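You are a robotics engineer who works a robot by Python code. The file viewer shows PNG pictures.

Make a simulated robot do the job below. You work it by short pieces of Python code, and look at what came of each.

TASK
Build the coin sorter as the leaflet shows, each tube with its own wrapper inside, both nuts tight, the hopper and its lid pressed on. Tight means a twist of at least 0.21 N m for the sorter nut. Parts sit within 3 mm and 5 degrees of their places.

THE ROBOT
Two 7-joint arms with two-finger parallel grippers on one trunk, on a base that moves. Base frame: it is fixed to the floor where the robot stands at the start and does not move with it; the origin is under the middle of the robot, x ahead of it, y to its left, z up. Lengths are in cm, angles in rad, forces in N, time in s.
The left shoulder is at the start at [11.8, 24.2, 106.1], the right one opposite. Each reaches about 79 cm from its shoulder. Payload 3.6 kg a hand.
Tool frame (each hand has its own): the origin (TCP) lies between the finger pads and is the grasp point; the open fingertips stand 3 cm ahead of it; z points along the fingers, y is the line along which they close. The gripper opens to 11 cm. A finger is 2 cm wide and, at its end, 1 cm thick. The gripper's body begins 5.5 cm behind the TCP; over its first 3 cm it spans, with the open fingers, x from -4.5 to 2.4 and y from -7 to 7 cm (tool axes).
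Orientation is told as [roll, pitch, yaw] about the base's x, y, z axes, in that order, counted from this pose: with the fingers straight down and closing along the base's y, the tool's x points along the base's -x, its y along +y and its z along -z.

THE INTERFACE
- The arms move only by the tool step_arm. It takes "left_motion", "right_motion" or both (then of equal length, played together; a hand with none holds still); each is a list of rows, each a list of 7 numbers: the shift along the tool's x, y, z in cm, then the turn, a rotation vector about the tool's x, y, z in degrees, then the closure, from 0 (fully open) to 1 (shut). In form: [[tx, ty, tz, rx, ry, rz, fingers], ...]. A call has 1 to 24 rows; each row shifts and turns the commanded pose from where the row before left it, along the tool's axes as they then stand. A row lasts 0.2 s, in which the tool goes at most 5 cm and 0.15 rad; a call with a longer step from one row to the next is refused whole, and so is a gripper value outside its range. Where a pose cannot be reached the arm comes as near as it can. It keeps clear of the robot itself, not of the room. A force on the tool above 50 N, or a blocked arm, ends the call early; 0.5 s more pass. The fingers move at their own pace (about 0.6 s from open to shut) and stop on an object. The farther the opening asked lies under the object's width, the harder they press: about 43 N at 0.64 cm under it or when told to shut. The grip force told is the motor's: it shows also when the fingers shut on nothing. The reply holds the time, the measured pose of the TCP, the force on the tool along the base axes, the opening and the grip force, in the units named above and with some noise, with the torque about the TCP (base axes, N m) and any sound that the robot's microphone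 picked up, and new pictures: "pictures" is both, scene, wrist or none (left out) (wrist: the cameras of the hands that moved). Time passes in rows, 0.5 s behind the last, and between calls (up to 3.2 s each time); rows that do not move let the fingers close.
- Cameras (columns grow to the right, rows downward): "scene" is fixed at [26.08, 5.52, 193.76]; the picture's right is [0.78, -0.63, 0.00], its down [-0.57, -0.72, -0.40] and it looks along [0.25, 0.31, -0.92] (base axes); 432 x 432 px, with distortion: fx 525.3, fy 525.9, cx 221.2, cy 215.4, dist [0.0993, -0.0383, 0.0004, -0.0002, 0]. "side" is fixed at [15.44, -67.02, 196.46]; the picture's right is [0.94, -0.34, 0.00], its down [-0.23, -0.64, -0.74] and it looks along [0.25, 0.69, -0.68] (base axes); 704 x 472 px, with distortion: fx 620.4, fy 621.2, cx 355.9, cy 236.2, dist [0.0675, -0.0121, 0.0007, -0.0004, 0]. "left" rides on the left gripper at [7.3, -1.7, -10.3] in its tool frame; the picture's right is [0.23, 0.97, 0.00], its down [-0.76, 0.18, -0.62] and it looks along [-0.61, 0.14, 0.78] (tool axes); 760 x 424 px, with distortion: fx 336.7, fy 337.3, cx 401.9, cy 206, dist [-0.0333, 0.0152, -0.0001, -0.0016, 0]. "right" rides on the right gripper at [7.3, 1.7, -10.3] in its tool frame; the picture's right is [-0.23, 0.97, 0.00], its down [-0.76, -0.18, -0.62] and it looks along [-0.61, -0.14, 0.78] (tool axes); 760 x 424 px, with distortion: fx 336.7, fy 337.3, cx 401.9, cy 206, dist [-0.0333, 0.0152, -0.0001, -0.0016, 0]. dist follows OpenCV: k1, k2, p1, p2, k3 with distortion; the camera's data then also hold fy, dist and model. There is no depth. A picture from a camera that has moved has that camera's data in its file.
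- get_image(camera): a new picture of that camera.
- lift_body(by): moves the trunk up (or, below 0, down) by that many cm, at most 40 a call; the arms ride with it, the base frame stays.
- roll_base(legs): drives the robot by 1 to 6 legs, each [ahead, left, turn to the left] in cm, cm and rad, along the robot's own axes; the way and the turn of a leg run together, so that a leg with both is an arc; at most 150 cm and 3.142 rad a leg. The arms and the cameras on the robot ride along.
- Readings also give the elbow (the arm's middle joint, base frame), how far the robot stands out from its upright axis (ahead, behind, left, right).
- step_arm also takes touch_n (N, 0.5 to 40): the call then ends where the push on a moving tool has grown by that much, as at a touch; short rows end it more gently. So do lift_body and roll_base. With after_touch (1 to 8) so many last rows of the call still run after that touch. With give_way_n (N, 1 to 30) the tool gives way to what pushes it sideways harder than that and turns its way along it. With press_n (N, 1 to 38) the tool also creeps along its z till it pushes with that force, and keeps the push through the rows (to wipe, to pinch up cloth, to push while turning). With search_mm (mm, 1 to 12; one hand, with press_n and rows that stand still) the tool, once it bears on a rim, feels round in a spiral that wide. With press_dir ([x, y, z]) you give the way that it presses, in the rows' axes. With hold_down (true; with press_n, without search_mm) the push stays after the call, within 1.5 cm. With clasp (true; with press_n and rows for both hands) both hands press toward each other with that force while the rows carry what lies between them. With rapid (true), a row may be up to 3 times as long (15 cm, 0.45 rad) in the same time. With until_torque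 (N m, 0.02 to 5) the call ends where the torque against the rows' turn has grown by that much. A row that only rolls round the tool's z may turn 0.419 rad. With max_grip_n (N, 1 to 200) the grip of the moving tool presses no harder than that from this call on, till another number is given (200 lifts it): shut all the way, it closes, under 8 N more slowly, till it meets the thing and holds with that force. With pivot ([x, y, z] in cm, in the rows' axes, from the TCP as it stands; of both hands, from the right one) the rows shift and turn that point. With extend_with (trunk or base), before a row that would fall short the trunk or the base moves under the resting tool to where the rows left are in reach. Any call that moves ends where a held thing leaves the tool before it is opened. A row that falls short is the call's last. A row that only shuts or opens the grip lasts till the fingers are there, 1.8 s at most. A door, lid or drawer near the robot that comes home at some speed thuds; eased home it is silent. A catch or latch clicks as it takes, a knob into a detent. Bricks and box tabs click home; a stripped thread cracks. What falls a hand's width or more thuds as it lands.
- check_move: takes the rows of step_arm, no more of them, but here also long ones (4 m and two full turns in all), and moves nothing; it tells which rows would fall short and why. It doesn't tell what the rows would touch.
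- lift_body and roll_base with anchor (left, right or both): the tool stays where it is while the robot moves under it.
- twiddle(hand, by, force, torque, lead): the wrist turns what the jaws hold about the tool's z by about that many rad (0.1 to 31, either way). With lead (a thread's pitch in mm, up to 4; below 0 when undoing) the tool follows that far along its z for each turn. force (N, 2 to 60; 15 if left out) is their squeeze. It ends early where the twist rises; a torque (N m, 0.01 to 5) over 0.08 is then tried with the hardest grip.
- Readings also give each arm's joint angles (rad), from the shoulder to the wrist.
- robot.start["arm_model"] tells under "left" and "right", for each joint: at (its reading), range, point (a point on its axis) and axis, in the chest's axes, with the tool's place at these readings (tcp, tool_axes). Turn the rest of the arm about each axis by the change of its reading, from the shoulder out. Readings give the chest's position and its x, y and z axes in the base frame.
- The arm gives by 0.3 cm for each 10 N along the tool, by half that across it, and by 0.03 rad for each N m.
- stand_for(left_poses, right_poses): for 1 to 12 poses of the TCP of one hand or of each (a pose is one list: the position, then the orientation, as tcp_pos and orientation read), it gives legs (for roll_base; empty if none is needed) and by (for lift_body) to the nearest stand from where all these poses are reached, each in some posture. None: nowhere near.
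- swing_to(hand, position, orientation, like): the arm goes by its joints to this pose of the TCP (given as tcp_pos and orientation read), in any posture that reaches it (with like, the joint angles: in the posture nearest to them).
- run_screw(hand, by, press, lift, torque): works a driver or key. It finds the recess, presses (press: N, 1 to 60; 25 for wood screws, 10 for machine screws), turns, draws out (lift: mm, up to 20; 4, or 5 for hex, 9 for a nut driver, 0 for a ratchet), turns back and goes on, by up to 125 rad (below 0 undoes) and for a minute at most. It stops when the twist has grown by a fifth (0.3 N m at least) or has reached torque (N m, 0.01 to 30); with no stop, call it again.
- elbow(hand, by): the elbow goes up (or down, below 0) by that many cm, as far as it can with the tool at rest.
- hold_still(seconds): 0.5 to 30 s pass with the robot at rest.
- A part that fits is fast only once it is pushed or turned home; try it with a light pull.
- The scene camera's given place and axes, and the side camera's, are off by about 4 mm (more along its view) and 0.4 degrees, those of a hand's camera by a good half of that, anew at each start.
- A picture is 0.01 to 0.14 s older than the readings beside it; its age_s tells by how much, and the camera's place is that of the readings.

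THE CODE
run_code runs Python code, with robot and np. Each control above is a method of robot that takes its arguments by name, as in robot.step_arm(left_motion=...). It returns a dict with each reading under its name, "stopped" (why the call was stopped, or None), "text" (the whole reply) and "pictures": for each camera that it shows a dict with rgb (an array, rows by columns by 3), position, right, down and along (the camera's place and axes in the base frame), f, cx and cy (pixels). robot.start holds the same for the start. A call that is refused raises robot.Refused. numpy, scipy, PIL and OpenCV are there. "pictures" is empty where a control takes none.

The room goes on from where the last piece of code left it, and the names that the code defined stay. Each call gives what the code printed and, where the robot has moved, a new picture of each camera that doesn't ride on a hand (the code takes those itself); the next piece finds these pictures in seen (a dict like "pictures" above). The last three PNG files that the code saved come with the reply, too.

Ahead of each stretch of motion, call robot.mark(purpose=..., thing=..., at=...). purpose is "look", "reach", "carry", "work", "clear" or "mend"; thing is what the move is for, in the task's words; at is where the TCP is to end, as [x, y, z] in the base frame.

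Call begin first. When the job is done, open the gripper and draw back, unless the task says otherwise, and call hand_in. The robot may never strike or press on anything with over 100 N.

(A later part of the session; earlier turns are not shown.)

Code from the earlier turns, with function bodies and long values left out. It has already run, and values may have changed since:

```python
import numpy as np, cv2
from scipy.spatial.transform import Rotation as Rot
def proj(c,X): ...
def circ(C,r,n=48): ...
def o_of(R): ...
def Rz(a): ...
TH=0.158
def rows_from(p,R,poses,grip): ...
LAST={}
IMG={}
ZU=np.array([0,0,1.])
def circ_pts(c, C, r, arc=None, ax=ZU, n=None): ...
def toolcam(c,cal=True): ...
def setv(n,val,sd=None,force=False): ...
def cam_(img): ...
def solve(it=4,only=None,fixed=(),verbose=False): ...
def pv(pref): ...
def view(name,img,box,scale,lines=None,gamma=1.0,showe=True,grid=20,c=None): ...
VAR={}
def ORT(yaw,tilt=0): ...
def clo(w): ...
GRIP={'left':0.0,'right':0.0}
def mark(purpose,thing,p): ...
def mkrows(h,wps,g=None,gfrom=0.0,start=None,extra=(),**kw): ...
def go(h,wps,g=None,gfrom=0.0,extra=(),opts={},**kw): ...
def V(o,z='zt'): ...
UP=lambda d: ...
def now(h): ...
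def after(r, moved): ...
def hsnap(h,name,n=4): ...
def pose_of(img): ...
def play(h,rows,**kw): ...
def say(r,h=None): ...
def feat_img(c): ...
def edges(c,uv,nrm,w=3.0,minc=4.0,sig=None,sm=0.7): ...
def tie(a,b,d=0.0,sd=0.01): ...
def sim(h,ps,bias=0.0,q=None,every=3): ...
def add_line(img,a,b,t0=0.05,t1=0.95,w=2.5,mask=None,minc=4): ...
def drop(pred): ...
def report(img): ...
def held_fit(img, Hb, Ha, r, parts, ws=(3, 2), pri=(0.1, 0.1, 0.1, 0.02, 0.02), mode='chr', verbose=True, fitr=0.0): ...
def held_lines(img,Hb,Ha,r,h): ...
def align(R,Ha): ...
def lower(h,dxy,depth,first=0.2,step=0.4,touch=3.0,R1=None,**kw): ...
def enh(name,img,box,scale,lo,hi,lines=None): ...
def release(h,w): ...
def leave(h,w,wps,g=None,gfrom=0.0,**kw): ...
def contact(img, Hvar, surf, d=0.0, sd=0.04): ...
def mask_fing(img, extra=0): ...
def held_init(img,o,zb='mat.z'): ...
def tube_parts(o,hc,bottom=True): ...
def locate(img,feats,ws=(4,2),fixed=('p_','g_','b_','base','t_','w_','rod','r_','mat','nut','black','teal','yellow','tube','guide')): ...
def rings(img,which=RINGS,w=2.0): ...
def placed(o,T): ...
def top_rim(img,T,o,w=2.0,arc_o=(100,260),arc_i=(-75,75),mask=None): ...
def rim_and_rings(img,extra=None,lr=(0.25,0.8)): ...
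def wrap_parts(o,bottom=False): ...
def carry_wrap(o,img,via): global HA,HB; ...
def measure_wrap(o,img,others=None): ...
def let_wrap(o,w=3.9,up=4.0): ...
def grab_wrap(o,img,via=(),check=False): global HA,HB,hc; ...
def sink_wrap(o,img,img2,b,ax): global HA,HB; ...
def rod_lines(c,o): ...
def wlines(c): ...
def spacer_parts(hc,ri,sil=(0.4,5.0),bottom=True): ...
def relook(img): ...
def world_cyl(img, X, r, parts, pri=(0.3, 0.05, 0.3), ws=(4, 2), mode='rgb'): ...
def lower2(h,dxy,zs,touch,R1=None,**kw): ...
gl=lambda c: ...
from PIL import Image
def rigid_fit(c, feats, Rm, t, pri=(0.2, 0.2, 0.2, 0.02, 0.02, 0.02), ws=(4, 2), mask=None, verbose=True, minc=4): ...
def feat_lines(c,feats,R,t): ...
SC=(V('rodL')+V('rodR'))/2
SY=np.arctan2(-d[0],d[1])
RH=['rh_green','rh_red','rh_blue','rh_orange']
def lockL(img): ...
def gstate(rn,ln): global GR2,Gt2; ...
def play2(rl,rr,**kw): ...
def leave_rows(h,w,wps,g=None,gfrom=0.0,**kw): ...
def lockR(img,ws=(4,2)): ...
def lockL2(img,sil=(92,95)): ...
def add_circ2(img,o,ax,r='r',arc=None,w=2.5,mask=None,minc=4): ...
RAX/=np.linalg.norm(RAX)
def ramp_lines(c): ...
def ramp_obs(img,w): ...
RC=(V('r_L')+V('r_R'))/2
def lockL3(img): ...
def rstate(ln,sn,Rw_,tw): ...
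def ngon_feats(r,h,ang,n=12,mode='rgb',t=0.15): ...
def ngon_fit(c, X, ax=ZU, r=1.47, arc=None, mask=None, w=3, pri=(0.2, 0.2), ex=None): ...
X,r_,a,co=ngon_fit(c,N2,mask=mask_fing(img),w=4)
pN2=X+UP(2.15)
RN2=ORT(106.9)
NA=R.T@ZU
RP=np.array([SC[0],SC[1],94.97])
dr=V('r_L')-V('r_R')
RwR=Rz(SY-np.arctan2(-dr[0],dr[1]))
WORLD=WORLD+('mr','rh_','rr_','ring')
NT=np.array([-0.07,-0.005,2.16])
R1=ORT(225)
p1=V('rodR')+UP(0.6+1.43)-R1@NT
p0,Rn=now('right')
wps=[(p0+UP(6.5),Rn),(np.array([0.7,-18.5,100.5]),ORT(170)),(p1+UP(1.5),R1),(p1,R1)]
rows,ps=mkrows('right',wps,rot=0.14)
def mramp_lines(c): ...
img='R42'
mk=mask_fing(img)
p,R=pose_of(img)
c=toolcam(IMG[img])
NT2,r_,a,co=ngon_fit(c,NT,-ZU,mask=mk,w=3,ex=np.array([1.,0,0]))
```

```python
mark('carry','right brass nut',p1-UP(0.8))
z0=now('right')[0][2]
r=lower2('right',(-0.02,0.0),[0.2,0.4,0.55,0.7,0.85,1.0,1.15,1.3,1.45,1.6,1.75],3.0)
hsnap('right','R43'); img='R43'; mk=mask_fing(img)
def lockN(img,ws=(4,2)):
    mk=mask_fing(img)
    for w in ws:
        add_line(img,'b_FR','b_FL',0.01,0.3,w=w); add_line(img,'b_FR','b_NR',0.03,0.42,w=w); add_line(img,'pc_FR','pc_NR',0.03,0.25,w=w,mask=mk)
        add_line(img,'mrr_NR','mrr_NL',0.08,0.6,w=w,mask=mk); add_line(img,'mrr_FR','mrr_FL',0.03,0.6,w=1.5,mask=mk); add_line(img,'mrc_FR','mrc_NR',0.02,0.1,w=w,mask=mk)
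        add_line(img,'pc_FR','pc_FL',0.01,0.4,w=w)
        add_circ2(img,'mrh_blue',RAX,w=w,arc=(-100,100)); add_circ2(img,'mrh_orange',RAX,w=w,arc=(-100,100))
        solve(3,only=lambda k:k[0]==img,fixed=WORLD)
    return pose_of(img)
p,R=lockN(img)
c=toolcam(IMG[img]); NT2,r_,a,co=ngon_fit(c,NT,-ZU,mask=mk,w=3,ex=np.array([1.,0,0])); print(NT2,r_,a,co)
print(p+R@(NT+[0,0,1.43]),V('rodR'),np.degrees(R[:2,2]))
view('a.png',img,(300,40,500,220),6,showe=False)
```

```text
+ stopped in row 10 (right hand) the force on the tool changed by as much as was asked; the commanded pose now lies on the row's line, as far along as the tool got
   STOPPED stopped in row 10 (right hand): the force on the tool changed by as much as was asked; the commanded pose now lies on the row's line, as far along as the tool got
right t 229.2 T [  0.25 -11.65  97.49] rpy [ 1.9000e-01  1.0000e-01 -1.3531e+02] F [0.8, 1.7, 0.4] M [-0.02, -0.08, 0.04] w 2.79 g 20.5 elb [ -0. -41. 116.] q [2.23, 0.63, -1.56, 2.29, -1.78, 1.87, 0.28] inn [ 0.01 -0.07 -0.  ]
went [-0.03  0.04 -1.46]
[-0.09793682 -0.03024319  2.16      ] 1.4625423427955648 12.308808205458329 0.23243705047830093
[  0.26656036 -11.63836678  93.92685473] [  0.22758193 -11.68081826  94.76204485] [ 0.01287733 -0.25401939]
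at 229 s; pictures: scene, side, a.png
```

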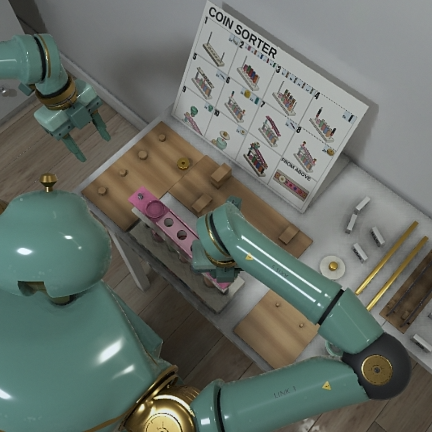

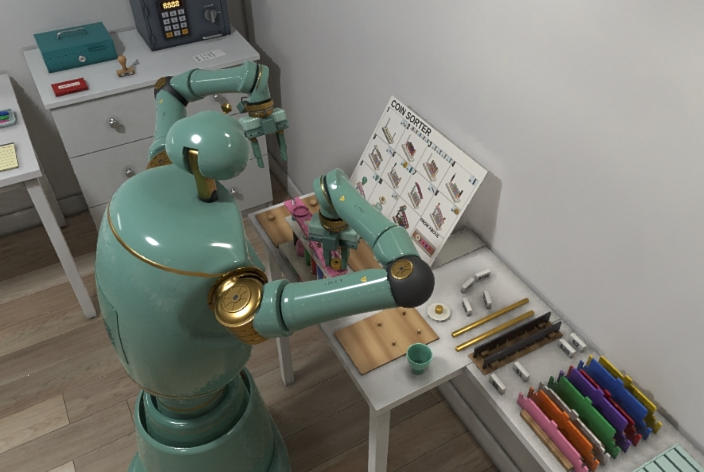

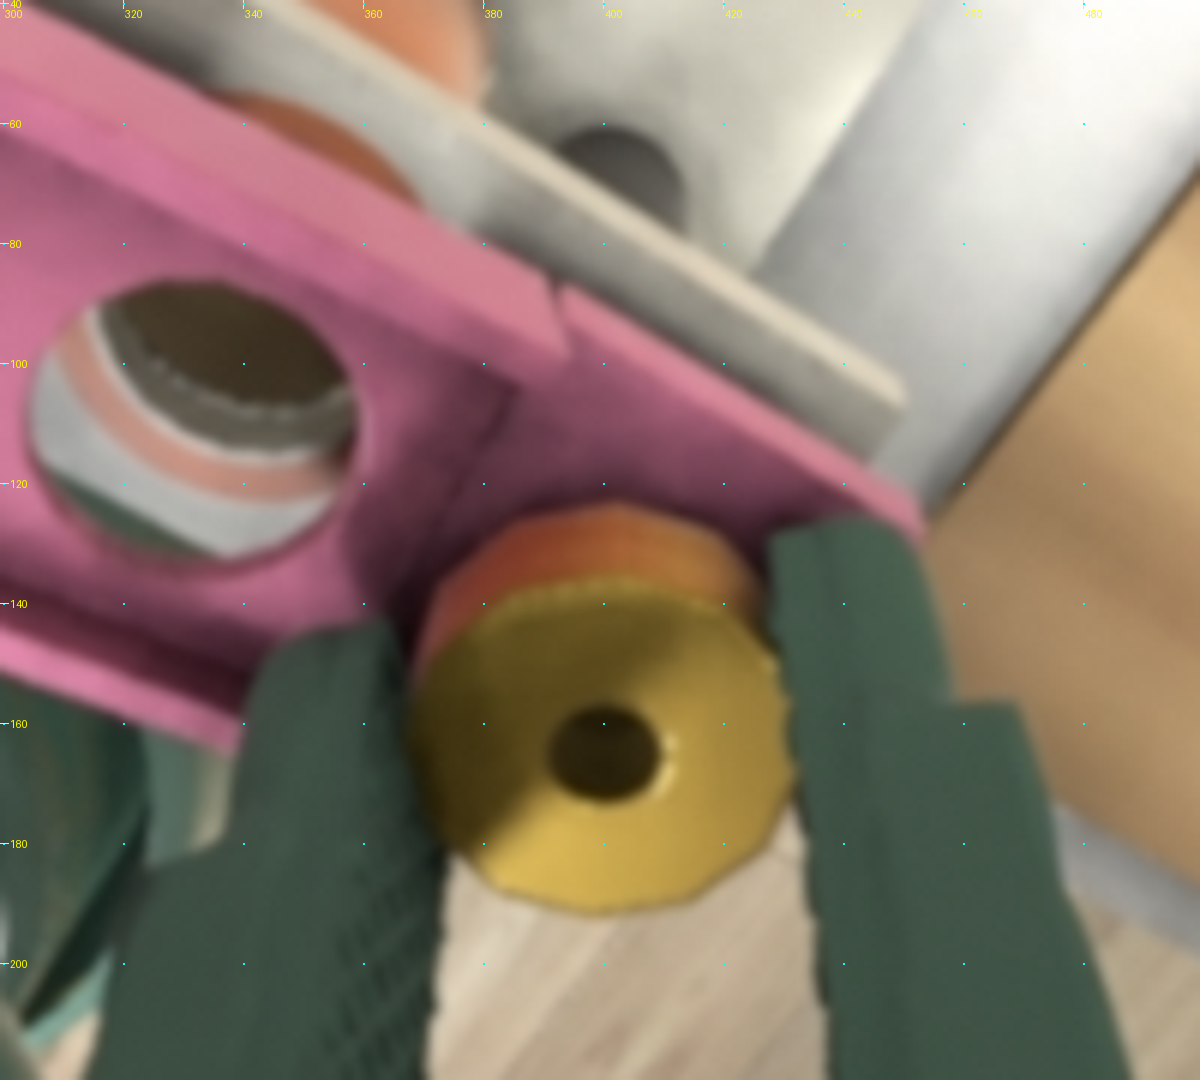

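```python
p,R=now('right'); mark('work','right brass nut',p-UP(0.05))
F=np.array(LAST['right_wrist_force']); FT=Rz(-TH)@F; sh=R.T@np.array([FT[0],FT[1],0])*0.012; print(sh)
rows=[[float(sh[0]),float(sh[1]),0,0,0,5,1.0],[0,0,0,0,0,12,1.0]]+[[0,0,0,0,0,18,1.0]]*6+[[0,0,0,0,0,10,1.0],[0,0,0,0,0,0,1.0],[0,0,0,0,0,0,1.0]]
r=play('right',rows,press_n=3,until_torque=0.15,pivot=[-0.09,-0.01,0])
print(r['text'][:1500])
hsnap('right','R44'); img='R44'; mk=mask_fing(img)
c=toolcam(IMG[img]); NT2,r_,a,co=ngon_fit(c,NT,-ZU,mask=mk,w=3,ex=np.array([1.,0,0])); print(NT2,r_,a,co)
view('a.png',img,(280,20,540,270),4.5,lines=mramp_lines(cam_(img)),showe=False)
```

```text
[ 2.21271831e-02 -4.32517133e-03  2.57415574e-05]
   + left_mean force [-0.26, -0.18, 0.2]
   + right_mean force [2.78, -0.32, 2.75]
right t 231.7 T [  0.15 -11.74  97.56] rpy [-5.100e-01 -6.000e-02  8.951e+01] F [3.1, 0.3, 1.9] M [0.0, -0.01, 0.02] w 2.74 g 17.5 elb [  2. -40. 112.] q [2.06, 0.61, -1.38, 2.3, -1.95, 2.09, 2.58] inn [ 0.01 -0.07 -0.  ]
clock: 231.7
left_tcp_pos: [39.98, 65.38, 103.35]
left_orientation: [0.004, -0.344, -1.416]
left_wrist_force: [-0.2, -0.4, 0.0]
left_mean force: [-0.26, -0.18, 0.2]
left_moment: [0.02, -0.01, -0.01]
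left_gripper_width: 5.48
left_grip_force: 0.0
left_joint angles: [2.236, 1.323, -1.4, 2.278, 2.826, -1.965, 0.148]
left_elbow: [19.83, 90.47, 110.58]
right_tcp_pos: [45.5, 28.9, 97.53]
right_orientation: [-0.009, 0.0, 1.721]
right_wrist_force: [3.1, 0.3, 1.9]
right_mean force: [2.78, -0.32, 2.75]
right_moment: [0.0, -0.01, 0.02]
right_gripper_width: 2.74
right_grip_force: 17.5
right_joint angles: [2.058, 0.614, -1.377, 2.295, -1.953, 2.086, 2.583]
right_elbow: [51.31, 0.84, 112.01]
right joints allow a turn about the tool's z of: [0.873, -5.585]
trunk travel left (down, up): [-17.9, 58.4]
robot x, y, heading: [6.87, 34.26, 0.157]
stands out: [45.3, 31.0, 60.4, 46.3]
chest position: [17.03, 35.94, 106.69]
chest axes: [[0.9496, 0.147, -0.2767], [-0.153, 0.9882, -0.0001], [0.2735, 0.0424, 0.961]]
[-0.1778838  -0.02725701  2.16      ] 1.451073161301554 9.398101890416793 0.2757862282063183
at 232 s; pictures: scene, side, a.png
```

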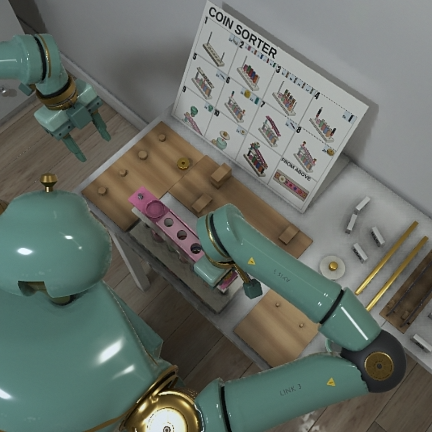

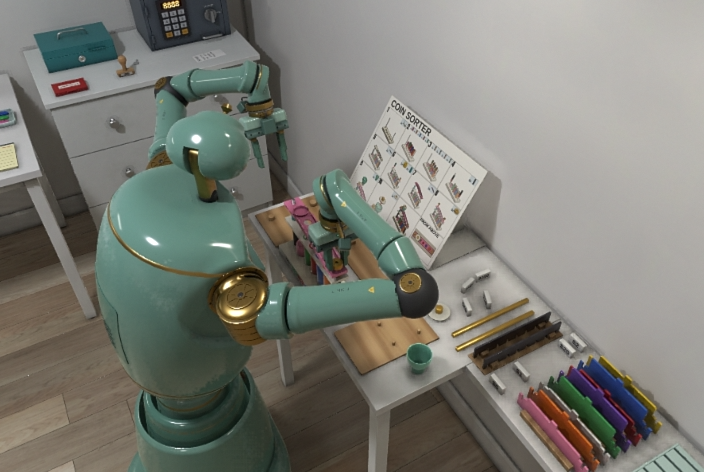

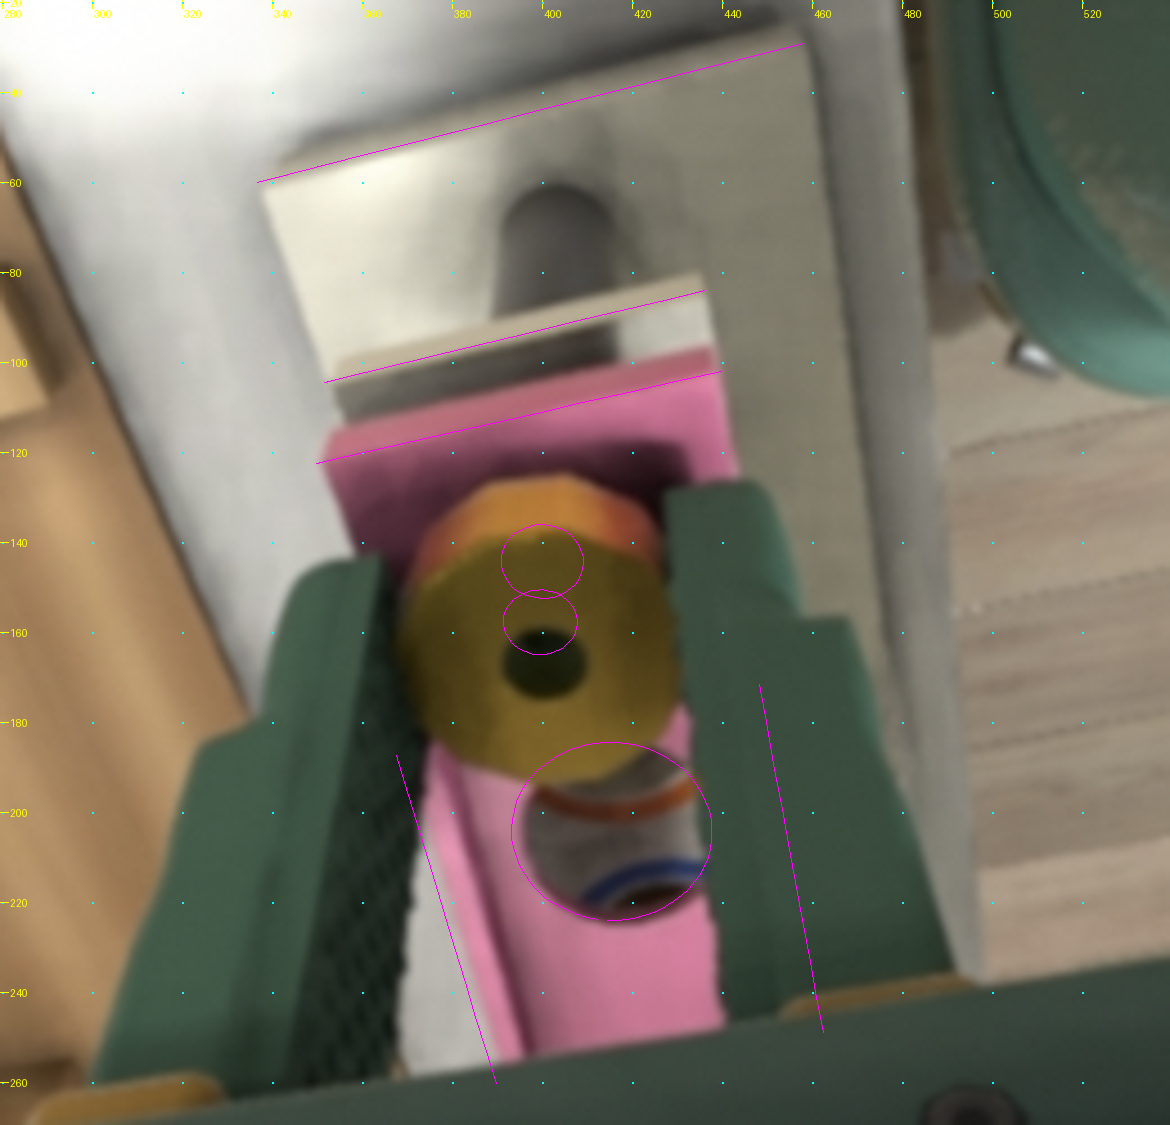

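```python
def lockN90(img,ws=(4,2)):
    mk=mask_fing(img)
    for w in ws:
        add_line(img,'b_FR','b_FL',0.01,0.08,w=w); add_line(img,'b_NR','b_NL',0.01,0.25,w=w,mask=mk); add_line(img,'b_FR','b_NR',0.03,0.45,w=min(w,2))
        add_line(img,'pc_FR','pc_NR',0.03,0.7,w=min(w,2),mask=mk); add_line(img,'mrc_FR','mrc_NR',0.03,0.6,w=w,mask=mk)
        add_circ2(img,'mrh_orange',RAX,w=w,arc=(90,270),mask=mk)
        solve(3,only=lambda k:k[0]==img,fixed=WORLD)
    return pose_of(img)
def nut_z(img,rod,z0,verbose=True):
    c=cam_(img); mk=mask_fing(img); z=z0; ax=V(rod)
    for w in (5,3,2):
        X,r_,a,co=ngon_fit(c,np.r_[ax[:2],z],mask=mk,w=w,r=1.48)
        d=X-c['position']; t=((ax[:2]-c['position'][:2])@d[:2])/(d[:2]@d[:2]); Y=c['position']+t*d; z=Y[2]
    if verbose: print(img,'nut top',round(z,3),'side',(Y[:2]-ax[:2]).round(3),'r',round(r_*t,3),'corner',round(a,1),'cost',round(co,2))
    return z,a
nut_z('R43','rodR',95.35); print(pose_of('R43')[0])
p,R=lockN90('R44'); report('R44'); print(p,np.degrees(o_of(R))); nut_z('R44','rodR',95.35)
view('a.png','R44',(320,20,490,240),5,lines=mramp_lines(cam_('R44')))
```

```text
R43 nut top 95.321 side [-0.02   0.033] r 1.469 corner 26.8 cost 0.18
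[  0.31912517 -11.57688274  97.51662933]
R44 {'l:b_FR:b_FL': (8, 0.41, 0.43), 'l:b_NR:b_NL': (28, -0.01, 0.12), 'l:b_FR:b_NR': (16, 0.27, 0.29), 'l:pc_FR:pc_NR': (19, 0.03, 0.23), 'l:mrc_FR:mrc_NR': (17, -0.56, 0.89), 'c2:mrh_orange:r': (26, -0.21, 0.51)}
[  0.23414121 -11.77468788  97.53366264] [-3.80312258e-01  6.40180722e-02  8.94326021e+01]
R44 nut top 95.516 side [ 0.026 -0.007] r 1.434 corner 8.4 cost 0.23
at 232 s; pictures: a.png
```

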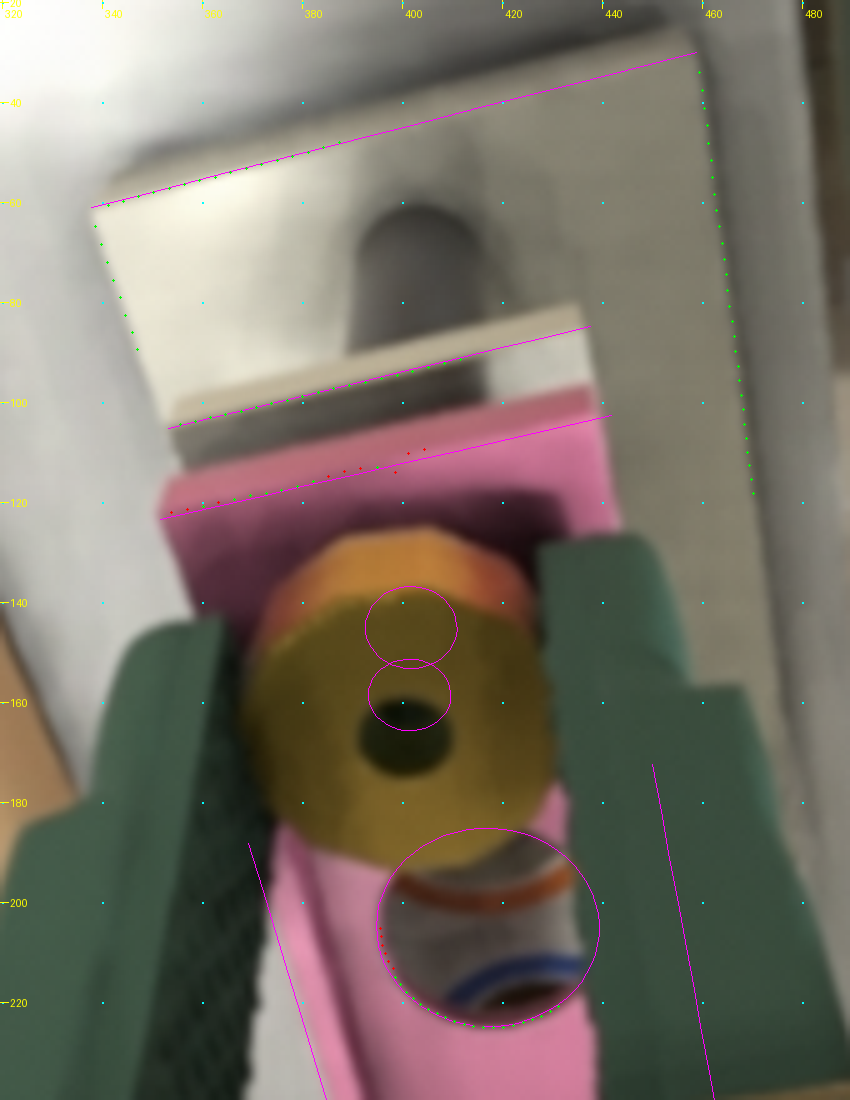

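```python
p,R=now('right'); pt=p+[0.05,0.11,0.22]; mark('work','right brass nut',pt)
Rt_=ORT(203.4); ps=[]
fr=[0.06,0.22,0.42,0.62,0.8,0.94,1.0]
rv=Rot.from_matrix(Rt_@R.T).as_rotvec()
ps=[(p+(pt-p)*min(1,f*3),Rot.from_rotvec(rv*f).as_matrix()@R) for f in fr]
rows=release('right',3.75)+rows_from(p,R,ps,clo(3.75)); print(np.round(rows,2))
try:
    print(robot.check_move(right_motion=rows)['text'])
    r=play('right',rows)
except robot.Refused as e: print('REFUSED',e)
```

```text
[[ 0.000e+00  0.000e+00  0.000e+00  0.000e+00  0.000e+00  0.000e+00
   6.600e-01]
 [-2.000e-02 -1.000e-02 -4.000e-02 -2.000e-02 -3.000e-02 -6.830e+00
   6.600e-01]
 [-5.000e-02 -3.000e-02 -1.100e-01 -6.000e-02 -7.000e-02 -1.822e+01
   6.600e-01]
 [-3.000e-02 -3.000e-02 -7.000e-02 -8.000e-02 -9.000e-02 -2.278e+01
   6.600e-01]
 [ 0.000e+00  0.000e+00  0.000e+00 -8.000e-02 -9.000e-02 -2.278e+01
   6.600e-01]
 [ 0.000e+00  0.000e+00  0.000e+00 -7.000e-02 -8.000e-02 -2.050e+01
   6.600e-01]
 [ 0.000e+00  0.000e+00  0.000e+00 -5.000e-02 -7.000e-02 -1.594e+01
   6.600e-01]
 [ 0.000e+00  0.000e+00  0.000e+00 -2.000e-02 -3.000e-02 -6.830e+00
   6.600e-01]]
every row is in reach
right t 233.9 T [  0.18 -11.69  97.58] rpy [ 1.2000e-01 -4.3000e-01 -1.5635e+02] F [0.6, 0.6, 0.8] M [-0.02, 0.01, -0.03] w 3.74 g 0.0 elb [  0. -40. 115.] q [2.2, 0.62, -1.52, 2.28, -1.81, 1.92, 0.63] inn [-0.02 -0.07 -0.24]
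at 234 s; pictures: scene, side
```

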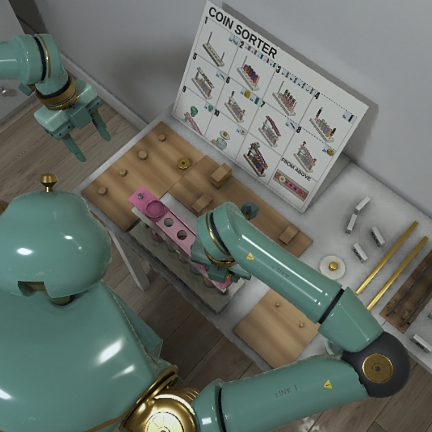

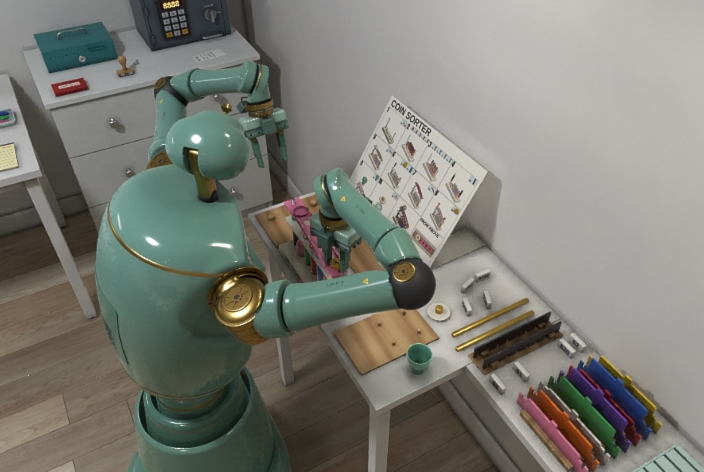

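```python
hsnap('right','R45'); p,R=lockN('R45'); report('R45'); print(p,now('right')[0],np.degrees(R[:2,2])); z,a=nut_z('R45','rodR',95.35)
c=cam_('R45')
view('a.png','R45',(280,20,520,240),5,lines=mramp_lines(c)+feat_lines(c,ngon_feats(1.51,0,np.radians(a))+ngon_feats(1.51,-1.03,np.radians(a))[:],np.eye(3),V('rodR',z)))
```

```text
R45 {'l:b_FR:b_NR': (17, 0.65, 0.78), 'l:pc_FR:pc_NR': (4, 0.26, 0.82), 'l:mrr_NR:mrr_NL': (40, 0.0, 0.68), 'l:mrr_FR:mrr_FL': (22, -0.9, 0.87), 'l:mrc_FR:mrc_NR': (4, -1.27, 1.19), 'l:pc_FR:pc_FL': (46, 1.02, 1.15), 'c2:mrh_blue:r': (36, -0.26, 0.9), 'c2:mrh_orange:r': (43, -0.06, 0.58)}
[  0.23378902 -11.62838859  97.57451392] [  0.17904476 -11.6903369   97.58071249] [-0.40600553 -0.45414399]
R45 nut top 95.289 side [-0.003  0.015] r 1.439 corner 8.3 cost 0.49
at 234 s; pictures: a.png
```

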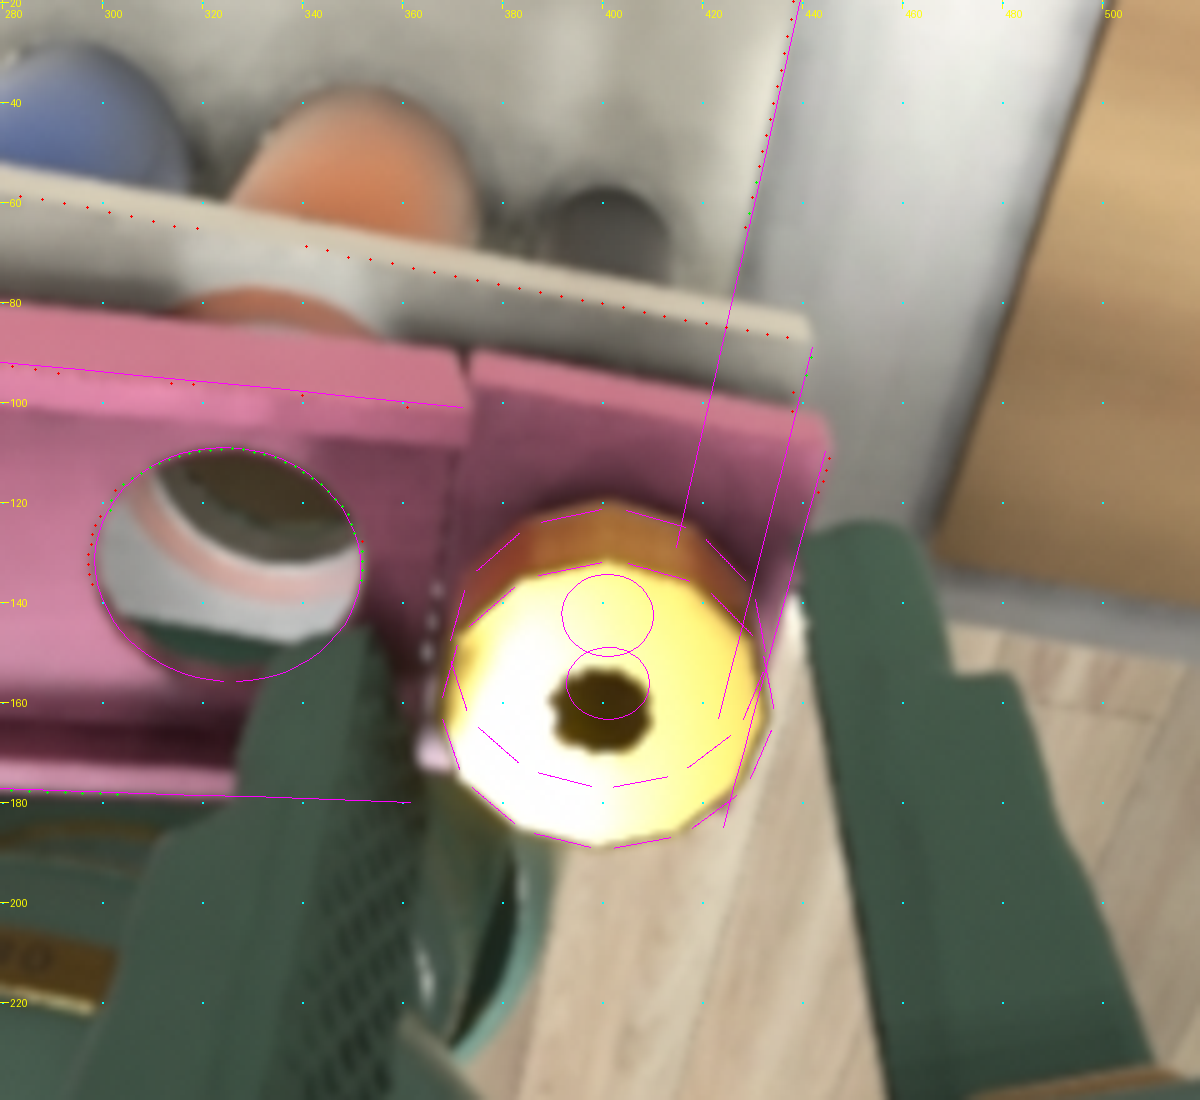

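```python
p,R=now('right'); mark('work','right brass nut',p-UP(0.12))
r=robot.twiddle(hand='right',by=12.6,force=15,lead=0.6); after(r,{'right':None}); say(r,'right')
GRIP['right']=clo(r['right_gripper_width']); print(r['text'][:300]); print([l for l in r['text'].split('\n') if 'allow' in l])
hsnap('right','R46'); c=cam_('R46')
view('a.png','R46',(280,20,520,240),5,lines=mramp_lines(c))
```

```text
+ strokes 6
   + right_mean force [0.34, -0.36, -0.08]
   + left_mean force [-0.06, -0.12, 0.07]
   + fingers rolled 12.601
right t 282.1 T [  0.17 -11.73  97.5 ] rpy [-1.5000e-01 -9.0000e-01 -1.5953e+02] F [-0.1, 0.3, 0.6] M [-0.01, 0.04, 0.02] w 4.5 g 0.0 elb [  1. -40. 114.] q [2.13, 0.62, -1.46, 2.28, -1.86, 1.99, 0.66] inn [-0.02 -0.07 -0.24]
clock: 282.1
left_tcp_pos: [39.94, 65.38, 103.36]
left_orientation: [0.004, -0.344, -1.416]
left_wrist_force: [0.5, -0.2, 0.0]
left_mean force: [-0.06, -0.12, 0.07]
left_moment: [0.0, 0.02, 0.01]
left_gripper_width: 5.48
left_grip_force: 0.0
left_joint angles: [2.236, 1.323, -1.4, 2.278, 2.826, -1.9
[]
at 282 s; pictures: scene, side, a.png
```

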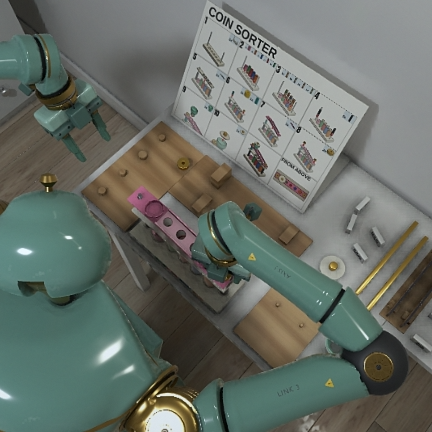

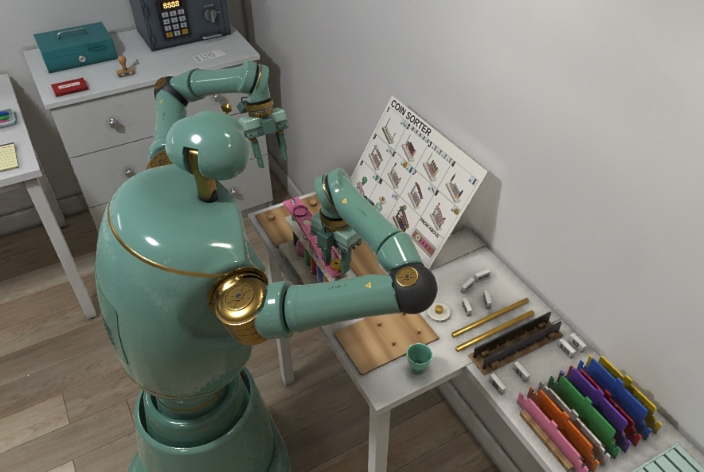

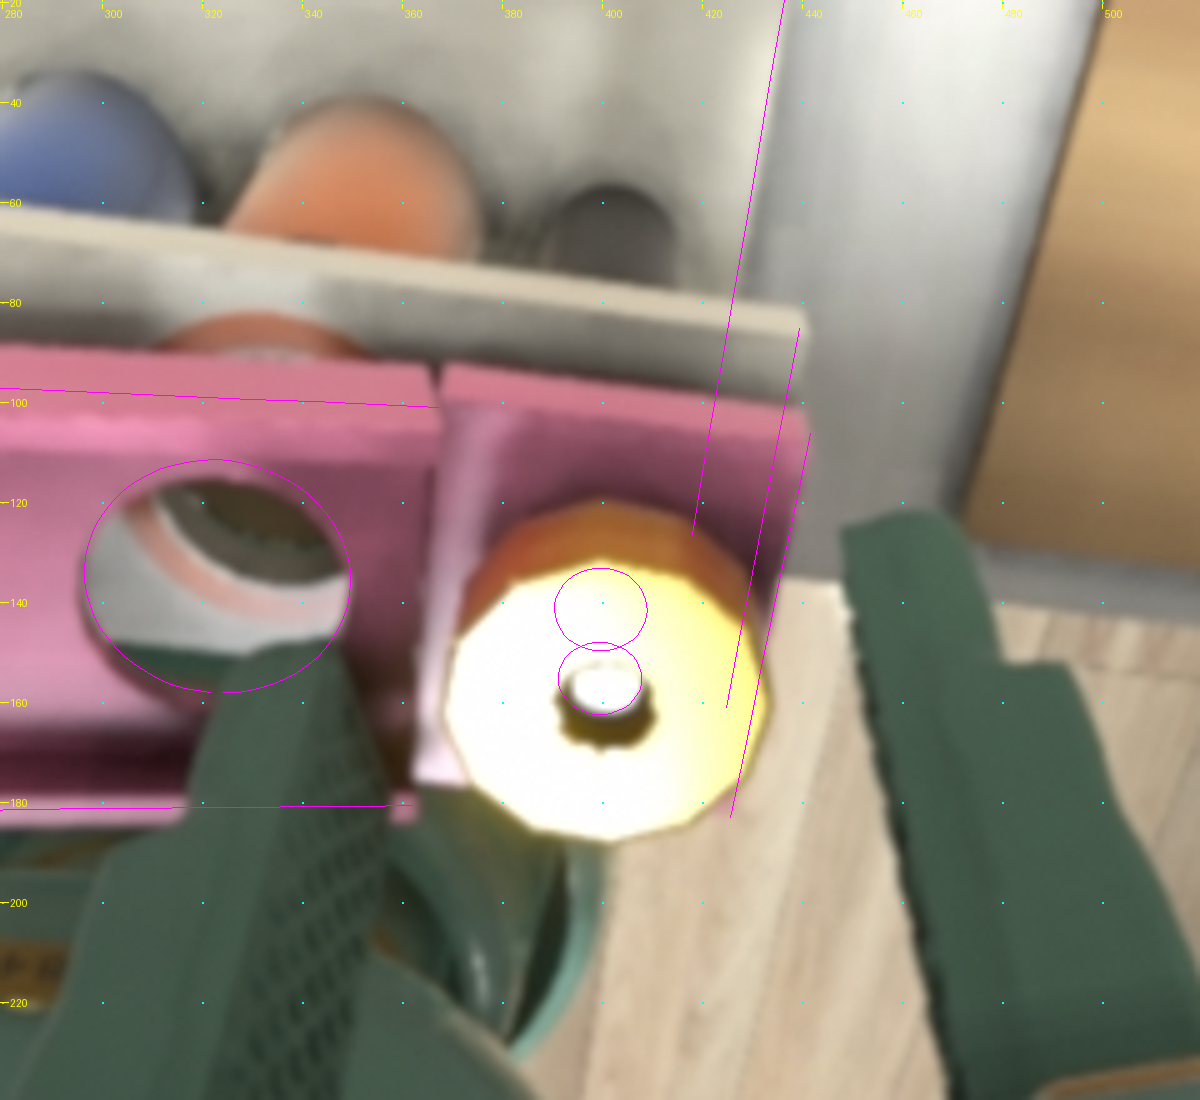

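```python
p,R=lockN('R46',(5,3,2)); report('R46'); print(p,now('right')[0],np.degrees(R[:2,2])); z,a=nut_z('R46','rodR',95.1)
c=cam_('R46')
view('a.png','R46',(350,100,450,200),10,lines=mramp_lines(c)[-1:]+feat_lines(c,ngon_feats(1.51,0,np.radians(a))+ngon_feats(1.51,-1.03,np.radians(a))[:]+[('c',np.zeros(3),0.42,ZU,None,'rgb')],np.eye(3),V('rodR',z)))
```

```text
R46 {'l:b_FR:b_FL': (4, 1.37, 1.68), 'l:b_FR:b_NR': (18, -0.23, 0.3), 'l:pc_FR:pc_NR': (5, -1.27, 1.31), 'l:mrr_NR:mrr_NL': (37, 0.44, 0.74), 'l:mrr_FR:mrr_FL': (25, -0.99, 1.04), 'l:mrc_FR:mrc_NR': (4, 0.37, 0.41), 'l:pc_FR:pc_FL': (47, 0.92, 1.19), 'c2:mrh_blue:r': (37, -0.33, 0.52), 'c2:mrh_orange:r': (43, -0.21, 0.77)}
[  0.27050576 -11.71919667  97.35833445] [  0.17151067 -11.72814908  97.49720711] [-1.06896952 -0.08224837]
R46 nut top 95.0 side [ 0.002 -0.022] r 1.422 corner 9.0 cost 0.3
at 282 s; pictures: a.png
```

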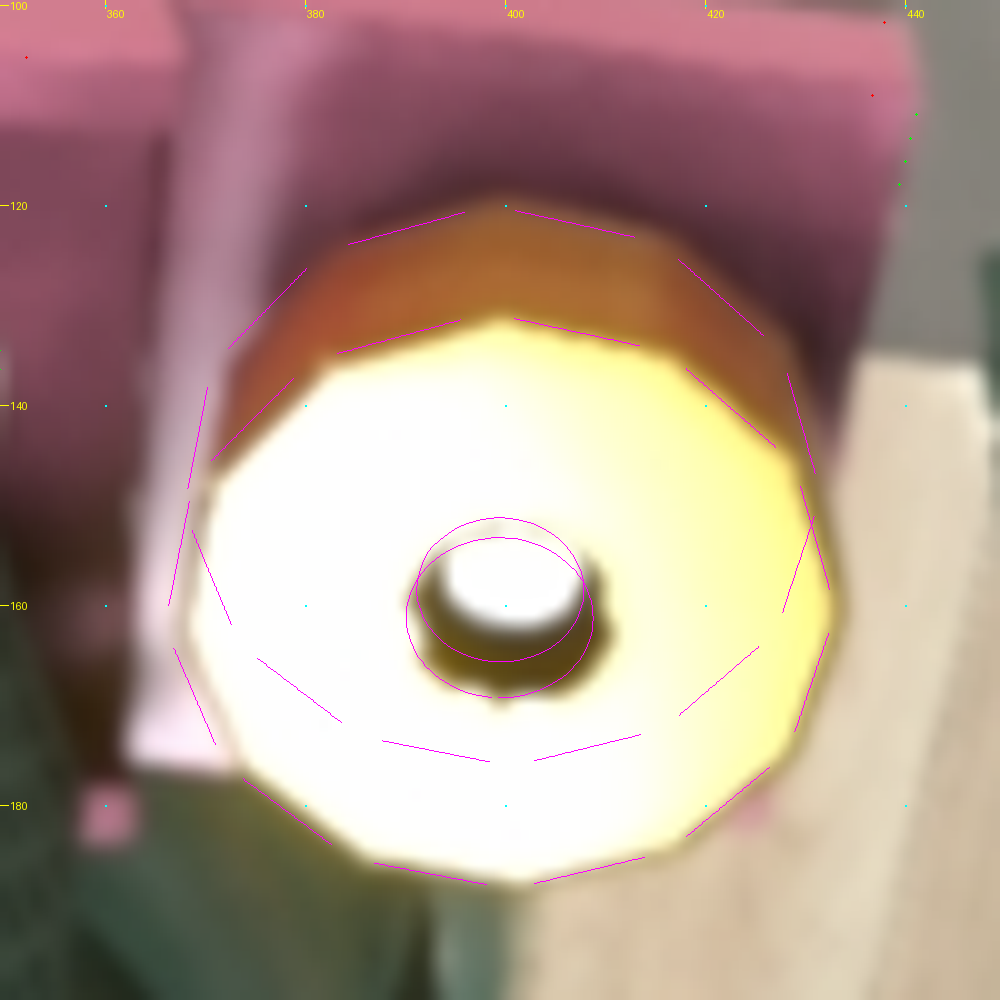

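```python
p,R=now('right'); mark('work','right brass nut',p)
r=robot.twiddle(hand='right',by=12.0,force=12,lead=0.15); after(r,{'right':None}); say(r,'right')
GRIP['right']=clo(r['right_gripper_width']); print(r['stopped'])
hsnap('right','R47'); c=cam_('R47')
view('a.png','R47',(280,20,520,240),5,lines=mramp_lines(c))
```

```text
+ strokes 8
   + right_mean force [-0.49, -0.02, -0.38]
   + left_mean force [0.3, -0.1, 0.13]
   + fingers rolled 11.327
   STOPPED it turns too hard, or the strokes slip, at about 0.62 N m
right t 342.8 T [  0.33 -11.73  97.68] rpy [  0.18  -1.07 152.99] F [-0.2, 0.7, -0.8] M [0.0, 0.02, -0.03] w 4.6 g 0.0 elb [  1. -41. 112.] q [2.06, 0.62, -1.38, 2.27, -1.92, 2.07, 1.46] inn [-0.02 -0.07 -0.24]
it turns too hard, or the strokes slip, at about 0.62 N m
at 343 s; pictures: scene, side, a.png
```

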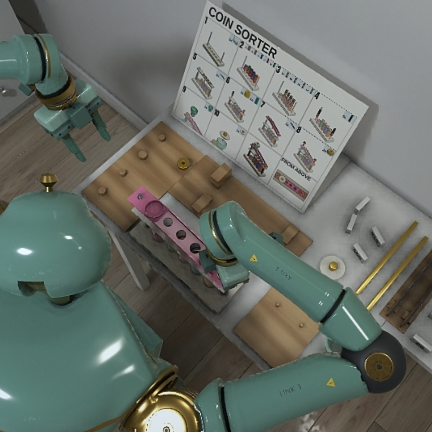

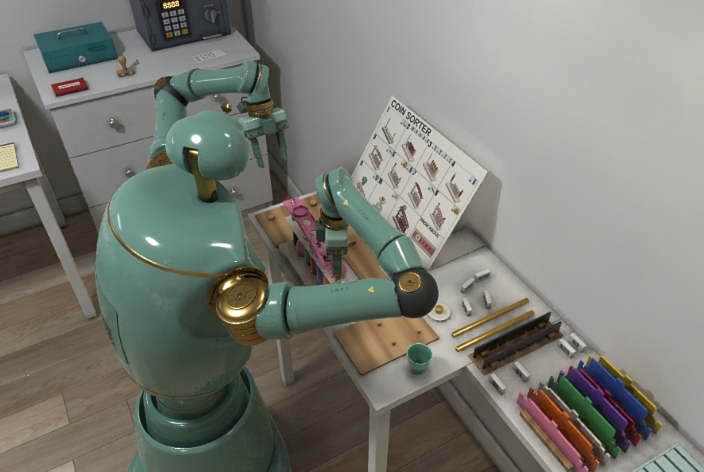

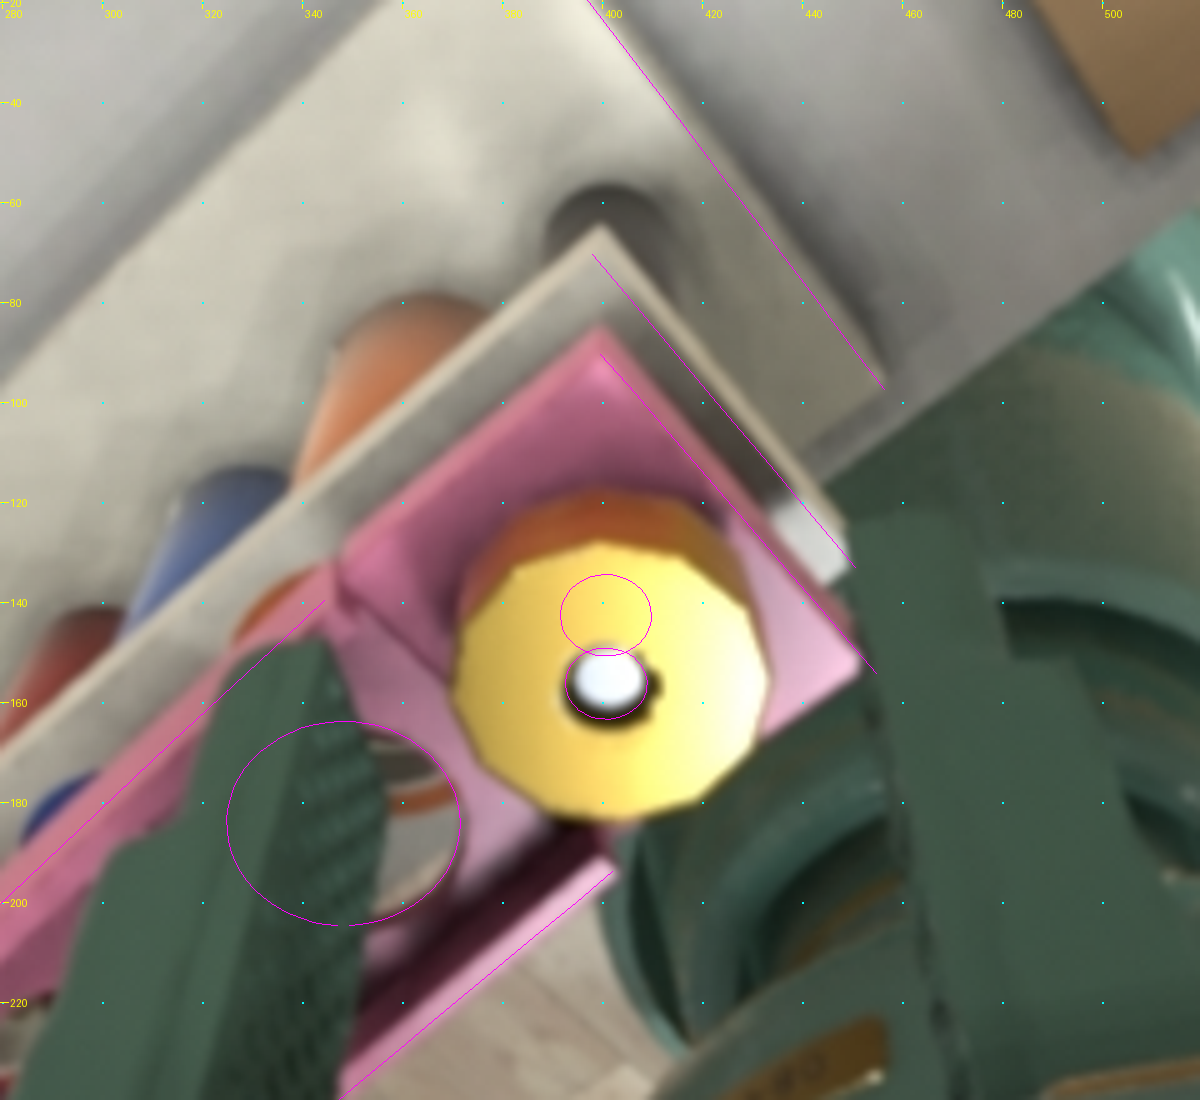

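```python
print(r['text'])
p,R=lockN('R47',(5,3,2)); report('R47'); print(p,now('right')[0],np.degrees(R[:2,2])); z,a=nut_z('R47','rodR',94.9)
hsnap('left','L43'); lockL3('L43')
c=cam_('R47')
view('a.png','R47',(350,100,450,200),10,lines=mramp_lines(c)[-1:]+feat_lines(c,ngon_feats(1.51,0,np.radians(a))+ngon_feats(1.51,-1.03,np.radians(a))[:]+[('c',np.zeros(3),0.42,ZU,None,'rgb')],np.eye(3),V('rodR',z)))
d=np.abs(IMG['L43']['rgb']-IMG['L42']['rgb']).mean(2)
Image.fromarray(np.uint8(np.clip(np.hstack([IMG['L43']['rgb'][:280,300:480],np.repeat(d[:280,300:480,None],3,2)*4]),0,255))).resize((1440,1120),Image.LANCZOS).save('b.png')
```

```text
clock: 342.8
left_tcp_pos: [39.94, 65.38, 103.37]
left_orientation: [0.004, -0.344, -1.416]
left_wrist_force: [-0.4, -0.2, 0.2]
left_mean force: [0.3, -0.1, 0.13]
left_moment: [0.01, 0.01, -0.02]
left_gripper_width: 5.48
left_grip_force: 0.1
left_joint angles: [2.236, 1.323, -1.4, 2.278, 2.826, -1.965, 0.148]
left_elbow: [19.83, 90.47, 110.58]
right_tcp_pos: [45.56, 29.11, 97.79]
right_orientation: [0.003, -0.018, 2.828]
right_wrist_force: [-0.2, 0.7, -0.8]
right_mean force: [-0.49, -0.02, -0.38]
right_moment: [0.0, 0.02, -0.03]
right_gripper_width: 4.6
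right_grip_force: 0.0
right_joint angles: [2.065, 0.616, -1.384, 2.272, -1.92, 2.073, 1.461]
right_elbow: [51.14, 0.7, 112.36]
trunk travel left (down, up): [-17.9, 58.4]
robot x, y, heading: [6.87, 34.26, 0.157]
stands out: [45.7, 31.0, 60.4, 46.4]
chest position: [17.0, 35.94, 106.69]
chest axes: [[0.9497, 0.1471, -0.2764], [-0.153, 0.9882, -0.0001], [0.2731, 0.0424, 0.961]]
fingers rolled: 11.327
strokes: 8
stopped: it turns too hard, or the strokes slip, at about 0.62 N m
R47 {'l:b_FR:b_FL': (33, 0.62, 0.8), 'l:b_FR:b_NR': (16, 0.14, 0.22), 'l:pc_FR:pc_NR': (5, -0.56, 0.59), 'l:mrr_NR:mrr_NL': (13, 0.31, 0.32), 'l:mrr_FR:mrr_FL': (32, -0.26, 0.37), 'l:mrc_FR:mrc_NR': (4, 0.8, 0.78), 'l:pc_FR:pc_FL': (50, 0.39, 0.5), 'c2:mrh_blue:r': (14, -0.33, 0.57), 'c2:mrh_orange:r': (25, 0.06, 0.75)}
[  0.34373655 -11.64622233  97.56587145] [  0.33472792 -11.72568333  97.68366451] [-1.23651084  0.29378213]
R47 nut top 94.857 side [0.033 0.04 ] r 1.431 corner 23.8 cost 0.32
L43 {'c:nut1:zt:ri': (16, 0.28, 0.39), 'c:nut1:zt:r': (19, -0.31, 0.33), 'l:b_FL:b_FR': (24, 0.07, 0.18), 'l:b_NL:b_FL': (27, -0.02, 0.46), 'l:pc_NL:pc_FL': (15, 0.25, 0.26)}
L43 n0=0.085(0.032) n1=-0.081(0.026) n2=0.029(0.034) n3=0.000(0.001) n4=0.001(0.001) n5=0.002(0.001)
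at 343 s; pictures: a.png, b.png
```

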